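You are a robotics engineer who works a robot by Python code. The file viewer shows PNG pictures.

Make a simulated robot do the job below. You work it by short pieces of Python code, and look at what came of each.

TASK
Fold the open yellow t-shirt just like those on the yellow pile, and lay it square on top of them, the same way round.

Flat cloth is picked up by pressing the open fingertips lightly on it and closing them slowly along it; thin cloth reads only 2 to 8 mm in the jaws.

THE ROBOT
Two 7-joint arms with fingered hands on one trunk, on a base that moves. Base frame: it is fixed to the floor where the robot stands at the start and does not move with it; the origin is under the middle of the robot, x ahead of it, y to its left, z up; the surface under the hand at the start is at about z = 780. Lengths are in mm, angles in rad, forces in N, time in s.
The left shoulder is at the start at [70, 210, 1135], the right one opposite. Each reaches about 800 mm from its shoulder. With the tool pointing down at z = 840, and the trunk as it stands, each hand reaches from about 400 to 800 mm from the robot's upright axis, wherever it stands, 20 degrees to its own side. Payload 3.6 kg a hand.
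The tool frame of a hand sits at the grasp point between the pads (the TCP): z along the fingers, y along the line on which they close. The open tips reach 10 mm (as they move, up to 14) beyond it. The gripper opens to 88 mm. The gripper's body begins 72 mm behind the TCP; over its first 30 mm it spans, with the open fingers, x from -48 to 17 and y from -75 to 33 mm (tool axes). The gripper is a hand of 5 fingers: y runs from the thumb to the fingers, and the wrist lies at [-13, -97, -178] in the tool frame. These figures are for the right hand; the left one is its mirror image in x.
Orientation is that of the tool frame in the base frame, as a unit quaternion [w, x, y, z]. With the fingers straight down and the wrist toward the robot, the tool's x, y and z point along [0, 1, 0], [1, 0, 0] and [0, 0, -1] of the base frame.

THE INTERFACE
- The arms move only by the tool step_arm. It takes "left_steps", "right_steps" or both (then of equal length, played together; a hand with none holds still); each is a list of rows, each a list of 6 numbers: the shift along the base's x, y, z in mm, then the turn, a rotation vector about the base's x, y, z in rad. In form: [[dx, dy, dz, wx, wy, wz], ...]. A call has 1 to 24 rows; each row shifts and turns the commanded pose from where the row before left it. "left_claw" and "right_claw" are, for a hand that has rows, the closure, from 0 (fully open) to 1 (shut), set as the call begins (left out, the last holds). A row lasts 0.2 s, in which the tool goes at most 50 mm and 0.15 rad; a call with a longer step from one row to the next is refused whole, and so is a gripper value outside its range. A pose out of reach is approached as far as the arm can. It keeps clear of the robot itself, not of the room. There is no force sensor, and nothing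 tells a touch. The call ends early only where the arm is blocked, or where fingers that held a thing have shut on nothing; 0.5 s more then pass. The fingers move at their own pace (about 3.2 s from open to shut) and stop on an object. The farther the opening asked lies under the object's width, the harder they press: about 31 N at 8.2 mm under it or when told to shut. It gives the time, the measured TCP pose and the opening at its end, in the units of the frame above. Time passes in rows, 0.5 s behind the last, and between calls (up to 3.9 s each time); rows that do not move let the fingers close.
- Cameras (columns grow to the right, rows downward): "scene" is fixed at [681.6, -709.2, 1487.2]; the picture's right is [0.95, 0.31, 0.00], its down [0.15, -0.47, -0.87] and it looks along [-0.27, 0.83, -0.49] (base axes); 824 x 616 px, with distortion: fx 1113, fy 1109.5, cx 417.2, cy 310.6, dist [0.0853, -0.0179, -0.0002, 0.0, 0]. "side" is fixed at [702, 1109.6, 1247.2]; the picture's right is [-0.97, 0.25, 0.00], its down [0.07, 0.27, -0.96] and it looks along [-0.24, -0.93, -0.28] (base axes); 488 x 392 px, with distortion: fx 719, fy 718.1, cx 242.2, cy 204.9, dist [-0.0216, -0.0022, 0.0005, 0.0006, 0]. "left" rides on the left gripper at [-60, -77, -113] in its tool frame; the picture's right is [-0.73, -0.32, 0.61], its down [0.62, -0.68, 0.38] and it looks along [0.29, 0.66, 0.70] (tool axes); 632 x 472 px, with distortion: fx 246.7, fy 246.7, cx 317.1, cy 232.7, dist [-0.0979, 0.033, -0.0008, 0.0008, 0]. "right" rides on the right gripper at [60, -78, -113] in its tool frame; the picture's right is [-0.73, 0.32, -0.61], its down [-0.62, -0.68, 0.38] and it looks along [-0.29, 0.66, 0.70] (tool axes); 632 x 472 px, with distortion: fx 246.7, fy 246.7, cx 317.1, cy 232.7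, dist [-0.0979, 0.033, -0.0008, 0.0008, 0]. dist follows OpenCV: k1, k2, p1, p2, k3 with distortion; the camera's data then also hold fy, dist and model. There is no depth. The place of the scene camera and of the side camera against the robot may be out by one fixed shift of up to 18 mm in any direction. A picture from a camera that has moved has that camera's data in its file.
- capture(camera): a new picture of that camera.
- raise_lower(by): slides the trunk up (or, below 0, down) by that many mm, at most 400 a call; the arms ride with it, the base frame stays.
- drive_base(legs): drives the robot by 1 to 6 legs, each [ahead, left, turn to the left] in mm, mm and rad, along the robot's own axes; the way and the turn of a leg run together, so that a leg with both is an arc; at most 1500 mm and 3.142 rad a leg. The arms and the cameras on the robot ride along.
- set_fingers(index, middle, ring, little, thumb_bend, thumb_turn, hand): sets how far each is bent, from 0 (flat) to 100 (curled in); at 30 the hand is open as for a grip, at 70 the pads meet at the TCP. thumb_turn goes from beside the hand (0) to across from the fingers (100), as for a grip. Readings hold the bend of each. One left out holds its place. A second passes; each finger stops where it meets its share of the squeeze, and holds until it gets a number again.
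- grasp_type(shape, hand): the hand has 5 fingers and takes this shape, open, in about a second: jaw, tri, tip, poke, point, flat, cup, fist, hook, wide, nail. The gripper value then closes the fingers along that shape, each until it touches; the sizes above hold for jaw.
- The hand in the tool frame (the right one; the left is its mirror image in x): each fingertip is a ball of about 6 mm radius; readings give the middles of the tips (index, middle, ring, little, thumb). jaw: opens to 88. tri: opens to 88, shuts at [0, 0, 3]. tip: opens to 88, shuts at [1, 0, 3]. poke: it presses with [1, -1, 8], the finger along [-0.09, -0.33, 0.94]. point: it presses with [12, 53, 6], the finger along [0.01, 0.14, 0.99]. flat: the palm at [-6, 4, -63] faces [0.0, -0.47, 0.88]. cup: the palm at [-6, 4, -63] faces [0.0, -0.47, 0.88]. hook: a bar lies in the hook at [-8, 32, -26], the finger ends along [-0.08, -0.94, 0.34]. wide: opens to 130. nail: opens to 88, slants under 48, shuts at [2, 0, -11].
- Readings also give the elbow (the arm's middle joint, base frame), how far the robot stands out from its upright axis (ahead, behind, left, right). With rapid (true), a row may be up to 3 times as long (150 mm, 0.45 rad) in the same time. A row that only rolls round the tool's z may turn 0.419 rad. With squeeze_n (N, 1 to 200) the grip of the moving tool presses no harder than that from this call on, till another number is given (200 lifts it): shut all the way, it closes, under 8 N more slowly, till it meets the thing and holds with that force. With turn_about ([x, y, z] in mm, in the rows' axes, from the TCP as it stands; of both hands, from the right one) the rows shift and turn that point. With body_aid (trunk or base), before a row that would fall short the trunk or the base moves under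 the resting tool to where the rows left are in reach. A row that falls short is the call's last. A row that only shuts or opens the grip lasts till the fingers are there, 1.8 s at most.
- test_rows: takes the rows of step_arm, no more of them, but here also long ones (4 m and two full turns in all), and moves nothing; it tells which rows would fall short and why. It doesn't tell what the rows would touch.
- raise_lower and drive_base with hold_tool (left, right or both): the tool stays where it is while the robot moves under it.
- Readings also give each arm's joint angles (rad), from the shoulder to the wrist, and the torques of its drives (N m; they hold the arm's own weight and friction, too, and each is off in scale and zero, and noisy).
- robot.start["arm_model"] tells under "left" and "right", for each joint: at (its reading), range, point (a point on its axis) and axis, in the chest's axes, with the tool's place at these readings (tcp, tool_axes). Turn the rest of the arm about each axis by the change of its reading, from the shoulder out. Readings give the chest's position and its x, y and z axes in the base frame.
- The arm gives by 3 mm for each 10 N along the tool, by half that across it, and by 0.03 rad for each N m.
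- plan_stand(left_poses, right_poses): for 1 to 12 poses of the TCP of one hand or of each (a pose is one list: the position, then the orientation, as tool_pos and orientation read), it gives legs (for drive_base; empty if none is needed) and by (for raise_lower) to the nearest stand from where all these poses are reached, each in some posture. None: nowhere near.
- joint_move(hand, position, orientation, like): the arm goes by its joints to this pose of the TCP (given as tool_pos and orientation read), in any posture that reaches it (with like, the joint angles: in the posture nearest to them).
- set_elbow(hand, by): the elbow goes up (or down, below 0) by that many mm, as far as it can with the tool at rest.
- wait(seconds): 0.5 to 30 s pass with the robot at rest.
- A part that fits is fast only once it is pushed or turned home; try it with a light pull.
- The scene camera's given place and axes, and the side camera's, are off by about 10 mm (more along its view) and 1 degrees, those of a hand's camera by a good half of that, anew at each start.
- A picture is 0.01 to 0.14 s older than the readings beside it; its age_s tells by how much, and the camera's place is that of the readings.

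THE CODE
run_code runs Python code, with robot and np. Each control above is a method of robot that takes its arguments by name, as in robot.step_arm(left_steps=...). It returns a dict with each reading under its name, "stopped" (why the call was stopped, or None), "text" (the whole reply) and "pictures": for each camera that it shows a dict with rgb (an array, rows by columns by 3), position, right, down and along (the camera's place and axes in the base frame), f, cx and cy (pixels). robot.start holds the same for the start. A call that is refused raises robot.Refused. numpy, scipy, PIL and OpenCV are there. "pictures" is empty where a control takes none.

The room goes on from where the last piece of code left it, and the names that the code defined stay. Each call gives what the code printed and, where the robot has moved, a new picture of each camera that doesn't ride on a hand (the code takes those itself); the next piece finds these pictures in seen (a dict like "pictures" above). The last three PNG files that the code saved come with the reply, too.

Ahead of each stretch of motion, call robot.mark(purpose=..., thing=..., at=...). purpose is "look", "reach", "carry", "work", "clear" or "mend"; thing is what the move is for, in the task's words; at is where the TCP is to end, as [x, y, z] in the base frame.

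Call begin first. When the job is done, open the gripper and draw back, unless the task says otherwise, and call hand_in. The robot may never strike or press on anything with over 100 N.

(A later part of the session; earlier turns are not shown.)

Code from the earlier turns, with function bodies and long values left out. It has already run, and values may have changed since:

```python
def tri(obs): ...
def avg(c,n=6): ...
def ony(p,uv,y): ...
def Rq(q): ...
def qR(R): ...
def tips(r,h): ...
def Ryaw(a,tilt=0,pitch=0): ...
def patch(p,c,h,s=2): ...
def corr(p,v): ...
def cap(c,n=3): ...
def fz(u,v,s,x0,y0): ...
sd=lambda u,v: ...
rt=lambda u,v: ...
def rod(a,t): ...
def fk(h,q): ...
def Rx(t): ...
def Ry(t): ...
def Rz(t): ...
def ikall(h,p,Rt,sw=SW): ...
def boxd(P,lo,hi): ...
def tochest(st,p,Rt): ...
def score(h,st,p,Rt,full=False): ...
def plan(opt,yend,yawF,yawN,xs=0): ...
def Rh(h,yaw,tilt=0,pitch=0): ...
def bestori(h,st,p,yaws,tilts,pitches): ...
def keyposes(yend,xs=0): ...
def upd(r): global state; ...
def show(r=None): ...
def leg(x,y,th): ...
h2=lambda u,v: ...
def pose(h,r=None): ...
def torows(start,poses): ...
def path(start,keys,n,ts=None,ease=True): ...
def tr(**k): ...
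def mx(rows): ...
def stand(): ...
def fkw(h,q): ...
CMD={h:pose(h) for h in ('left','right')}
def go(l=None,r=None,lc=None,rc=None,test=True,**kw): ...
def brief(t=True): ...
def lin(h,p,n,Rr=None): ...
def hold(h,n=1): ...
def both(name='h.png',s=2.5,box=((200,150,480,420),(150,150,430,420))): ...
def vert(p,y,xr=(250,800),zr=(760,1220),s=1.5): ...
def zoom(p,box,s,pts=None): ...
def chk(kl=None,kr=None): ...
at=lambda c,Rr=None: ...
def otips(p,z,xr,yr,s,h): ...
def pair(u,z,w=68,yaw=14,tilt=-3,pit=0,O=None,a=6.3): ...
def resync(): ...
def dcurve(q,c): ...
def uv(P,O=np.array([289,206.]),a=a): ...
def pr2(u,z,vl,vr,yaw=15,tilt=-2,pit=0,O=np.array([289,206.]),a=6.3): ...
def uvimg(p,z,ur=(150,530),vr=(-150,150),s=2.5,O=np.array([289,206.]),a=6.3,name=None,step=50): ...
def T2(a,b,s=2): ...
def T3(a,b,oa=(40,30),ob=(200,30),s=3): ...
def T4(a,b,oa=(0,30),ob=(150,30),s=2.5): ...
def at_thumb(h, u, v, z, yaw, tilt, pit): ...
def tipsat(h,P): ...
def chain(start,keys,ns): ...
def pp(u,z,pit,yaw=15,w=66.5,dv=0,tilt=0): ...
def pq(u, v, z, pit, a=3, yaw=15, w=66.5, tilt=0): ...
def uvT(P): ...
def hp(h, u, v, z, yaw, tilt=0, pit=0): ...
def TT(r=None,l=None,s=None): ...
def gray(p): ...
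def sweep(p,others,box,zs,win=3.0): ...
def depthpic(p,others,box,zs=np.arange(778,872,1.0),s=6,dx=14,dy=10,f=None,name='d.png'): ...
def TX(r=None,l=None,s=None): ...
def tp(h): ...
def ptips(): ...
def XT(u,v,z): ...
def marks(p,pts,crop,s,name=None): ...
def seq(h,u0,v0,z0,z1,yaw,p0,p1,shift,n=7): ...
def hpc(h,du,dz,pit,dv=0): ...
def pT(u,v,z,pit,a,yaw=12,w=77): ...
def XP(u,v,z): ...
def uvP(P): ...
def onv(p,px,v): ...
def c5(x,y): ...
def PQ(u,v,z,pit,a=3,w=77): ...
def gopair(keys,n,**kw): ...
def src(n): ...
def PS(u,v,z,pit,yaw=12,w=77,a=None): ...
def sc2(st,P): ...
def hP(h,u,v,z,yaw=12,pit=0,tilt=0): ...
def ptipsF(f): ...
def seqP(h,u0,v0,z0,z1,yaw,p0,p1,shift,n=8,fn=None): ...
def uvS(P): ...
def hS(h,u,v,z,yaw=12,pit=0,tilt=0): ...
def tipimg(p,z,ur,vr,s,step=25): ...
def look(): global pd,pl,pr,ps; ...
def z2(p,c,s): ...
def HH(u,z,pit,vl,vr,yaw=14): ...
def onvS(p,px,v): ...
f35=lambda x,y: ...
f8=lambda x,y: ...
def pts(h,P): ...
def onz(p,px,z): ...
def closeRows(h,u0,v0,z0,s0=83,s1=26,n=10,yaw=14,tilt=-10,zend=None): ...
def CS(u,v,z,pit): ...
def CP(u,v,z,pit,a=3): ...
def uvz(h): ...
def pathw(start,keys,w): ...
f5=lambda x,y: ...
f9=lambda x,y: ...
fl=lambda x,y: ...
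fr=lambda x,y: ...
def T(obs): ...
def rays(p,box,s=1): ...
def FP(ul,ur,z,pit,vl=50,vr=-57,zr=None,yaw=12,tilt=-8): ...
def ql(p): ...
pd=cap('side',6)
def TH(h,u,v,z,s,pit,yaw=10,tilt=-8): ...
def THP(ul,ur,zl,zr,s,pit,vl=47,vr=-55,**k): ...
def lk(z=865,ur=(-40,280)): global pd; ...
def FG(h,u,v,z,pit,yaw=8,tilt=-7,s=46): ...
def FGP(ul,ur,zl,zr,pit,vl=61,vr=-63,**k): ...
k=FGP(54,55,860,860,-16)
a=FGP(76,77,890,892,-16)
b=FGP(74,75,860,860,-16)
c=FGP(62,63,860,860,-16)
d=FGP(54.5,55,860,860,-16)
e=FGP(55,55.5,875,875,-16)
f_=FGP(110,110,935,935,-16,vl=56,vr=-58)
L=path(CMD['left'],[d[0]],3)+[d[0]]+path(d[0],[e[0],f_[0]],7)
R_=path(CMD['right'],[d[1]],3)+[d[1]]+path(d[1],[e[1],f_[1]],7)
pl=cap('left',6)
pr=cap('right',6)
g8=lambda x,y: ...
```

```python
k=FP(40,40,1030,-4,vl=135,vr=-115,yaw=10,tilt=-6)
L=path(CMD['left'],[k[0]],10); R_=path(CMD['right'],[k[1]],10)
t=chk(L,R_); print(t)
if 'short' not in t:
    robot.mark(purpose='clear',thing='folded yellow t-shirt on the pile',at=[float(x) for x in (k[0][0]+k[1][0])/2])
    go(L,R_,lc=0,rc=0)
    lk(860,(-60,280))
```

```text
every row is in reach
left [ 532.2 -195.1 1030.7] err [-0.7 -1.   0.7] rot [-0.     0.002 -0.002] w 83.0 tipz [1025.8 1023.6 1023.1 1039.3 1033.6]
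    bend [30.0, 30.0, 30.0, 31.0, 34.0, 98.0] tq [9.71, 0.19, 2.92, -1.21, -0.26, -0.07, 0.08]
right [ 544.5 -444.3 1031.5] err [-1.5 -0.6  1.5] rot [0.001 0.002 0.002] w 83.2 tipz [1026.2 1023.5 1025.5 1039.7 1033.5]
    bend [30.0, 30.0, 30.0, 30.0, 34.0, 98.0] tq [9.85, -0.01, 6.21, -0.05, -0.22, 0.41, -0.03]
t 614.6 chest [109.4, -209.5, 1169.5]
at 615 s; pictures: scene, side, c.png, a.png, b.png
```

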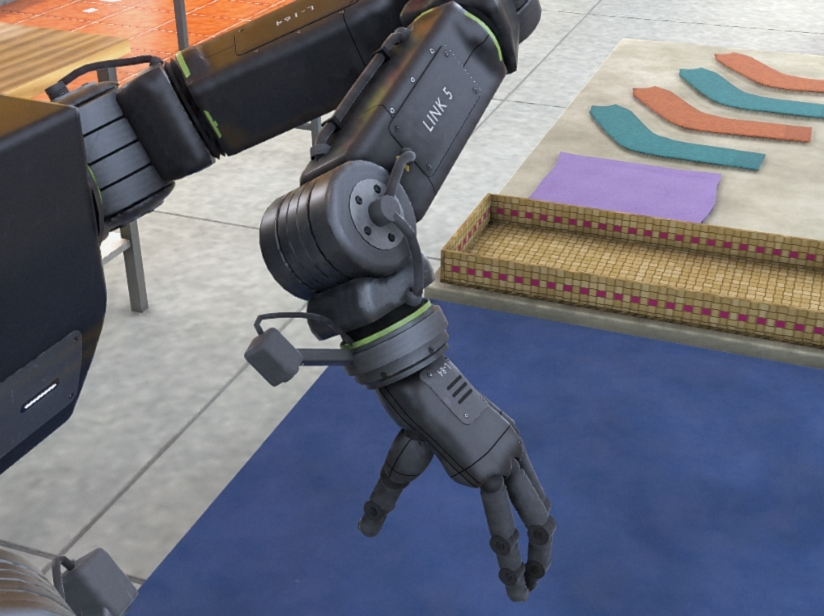

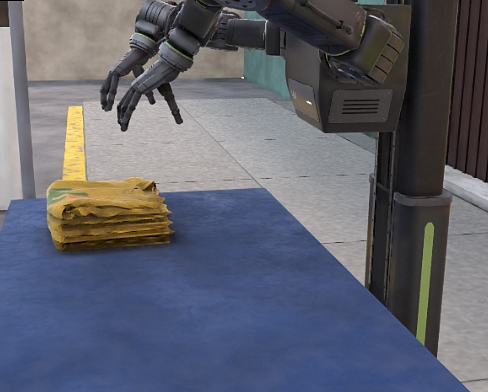

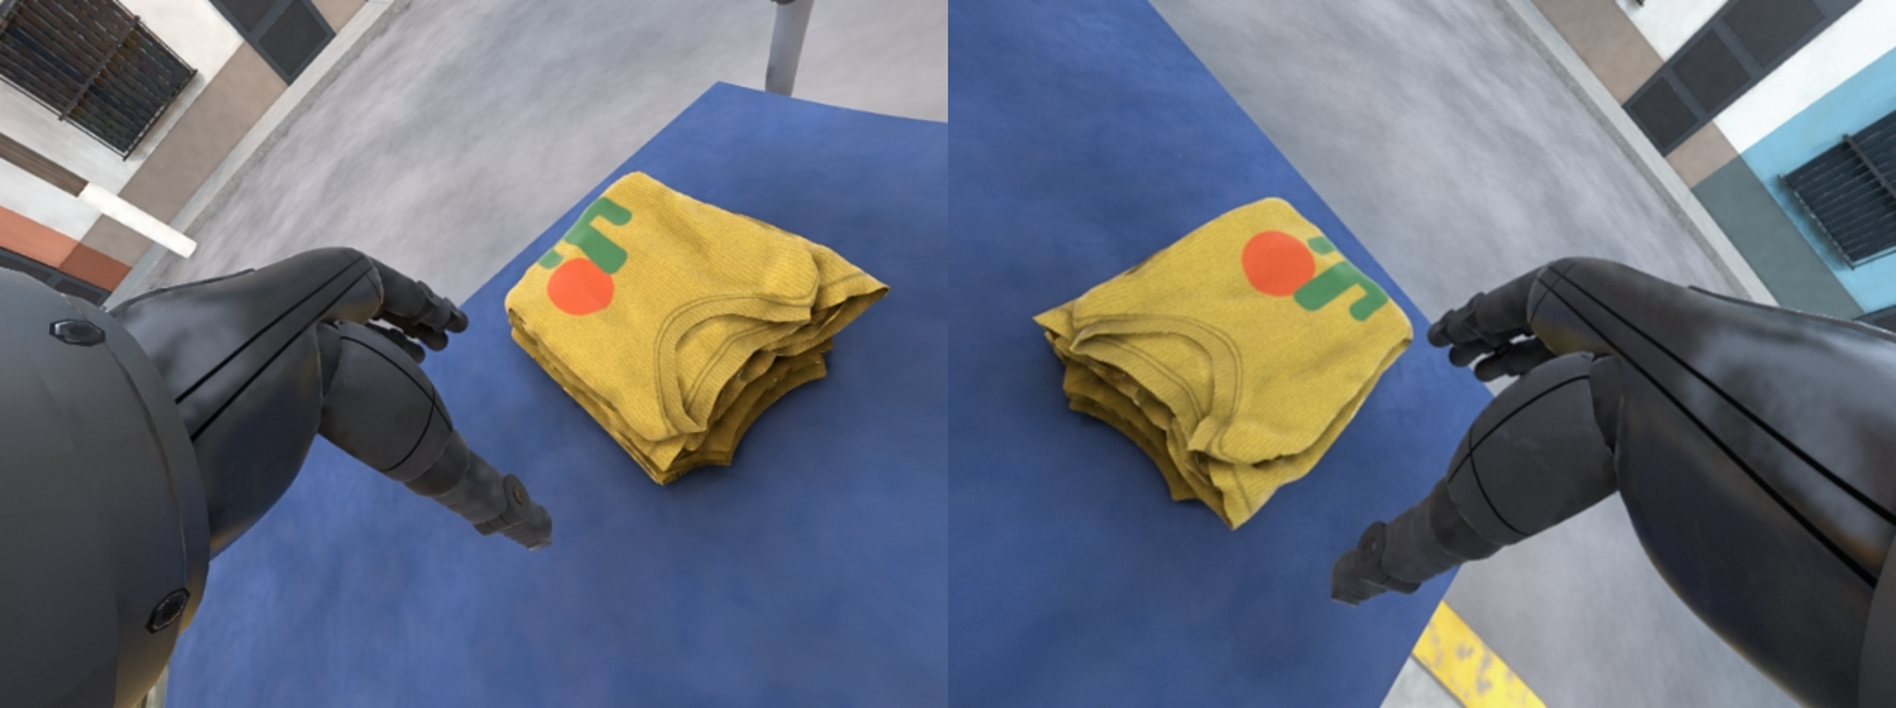

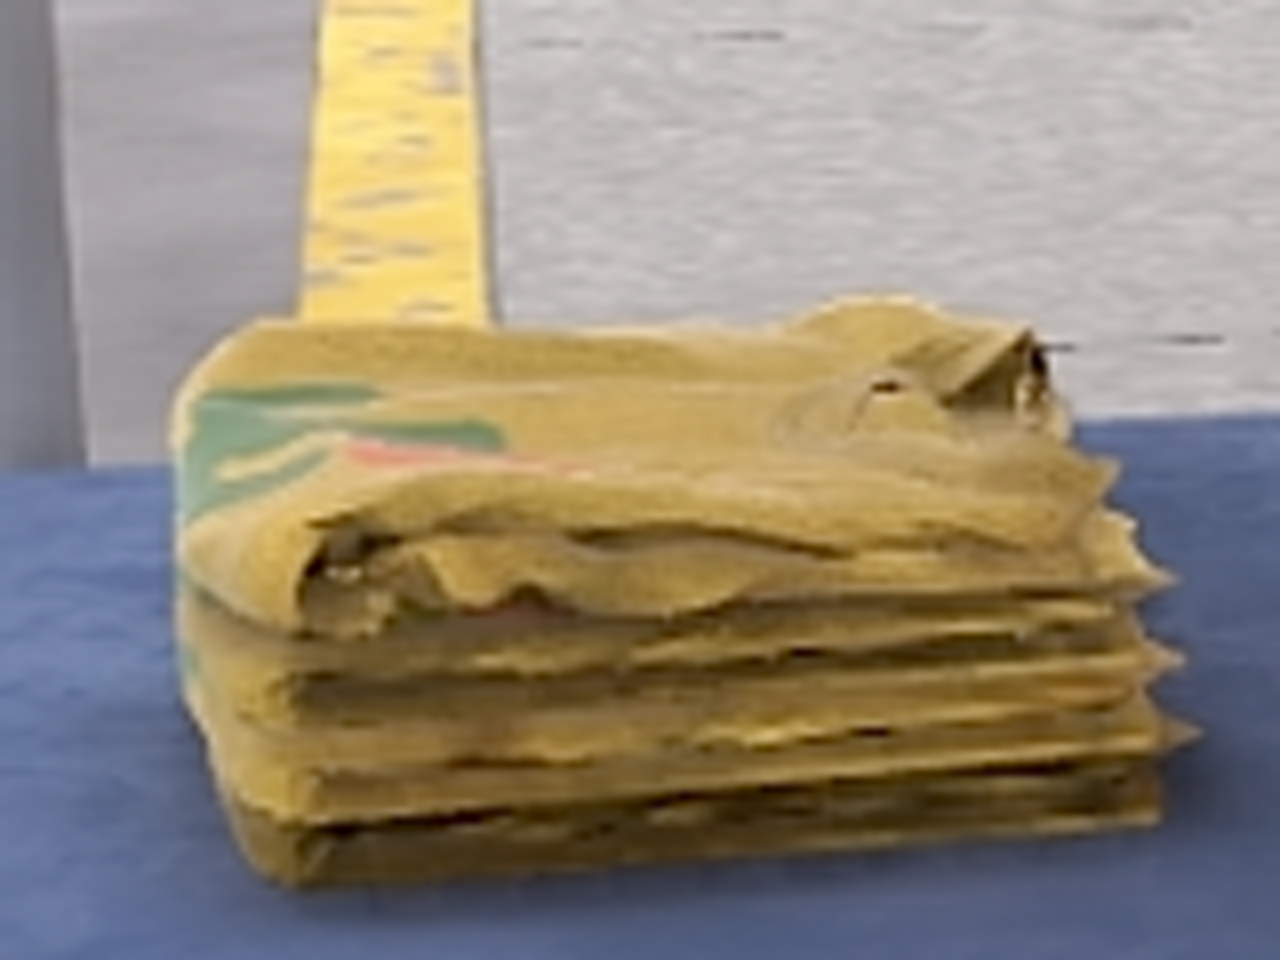

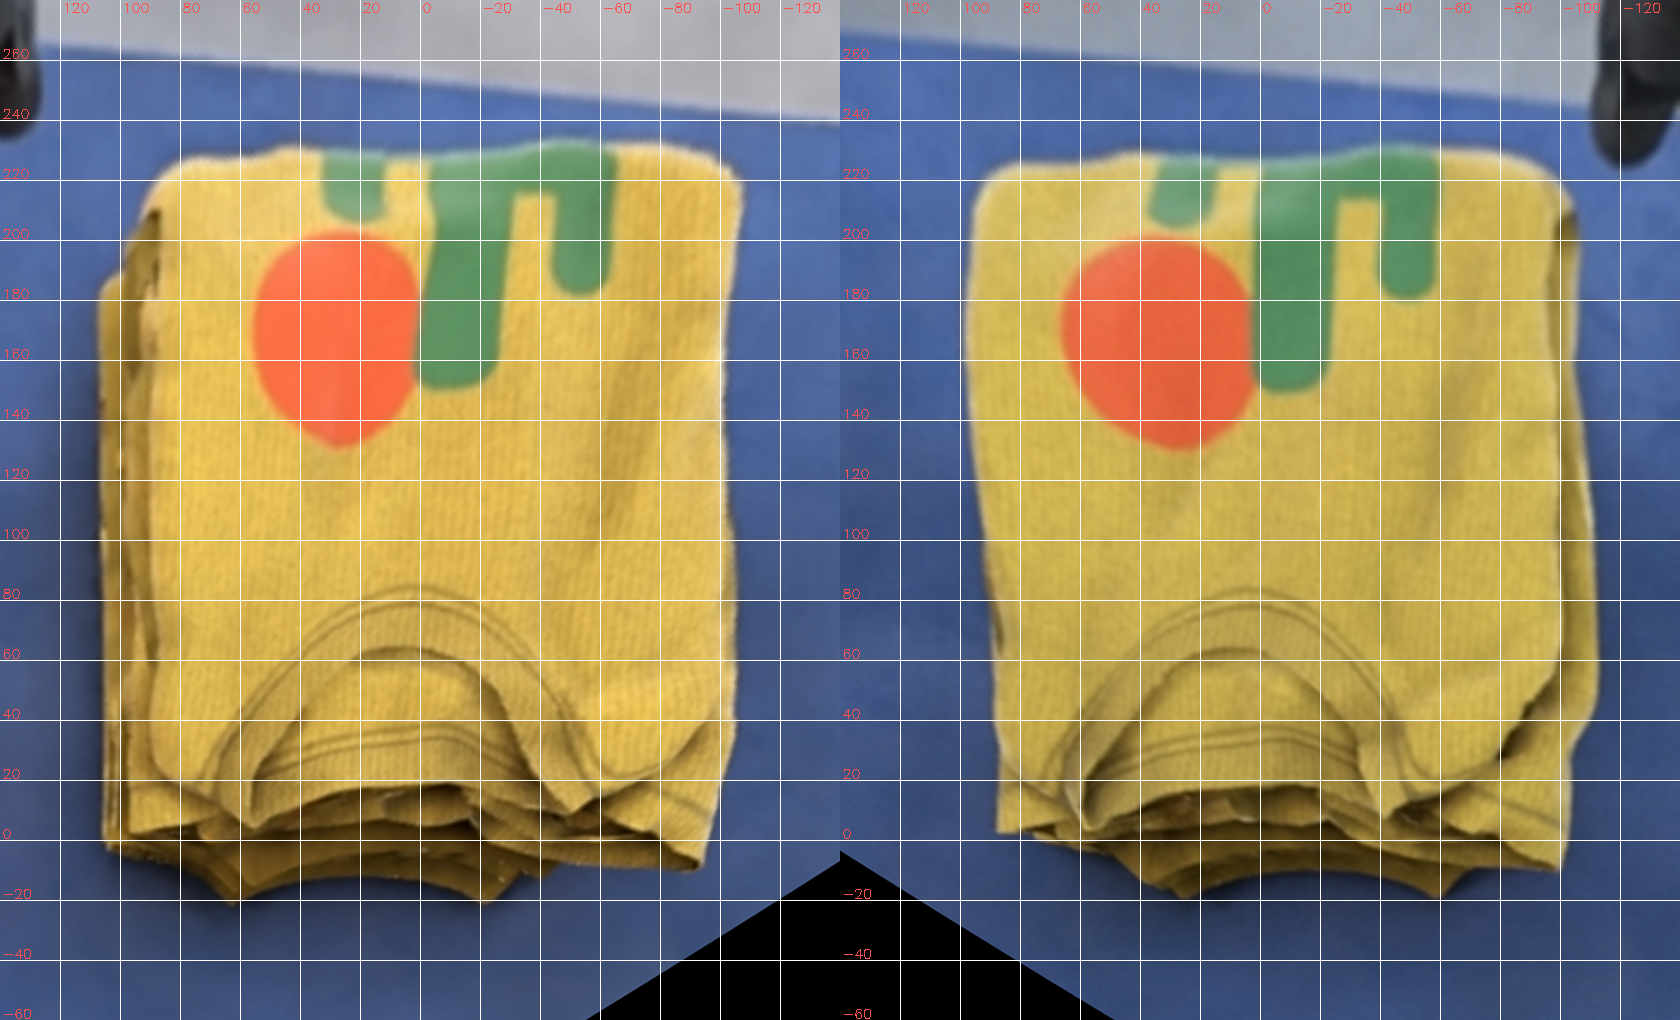

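Request:
hand_in()

```text
Handed in.
```

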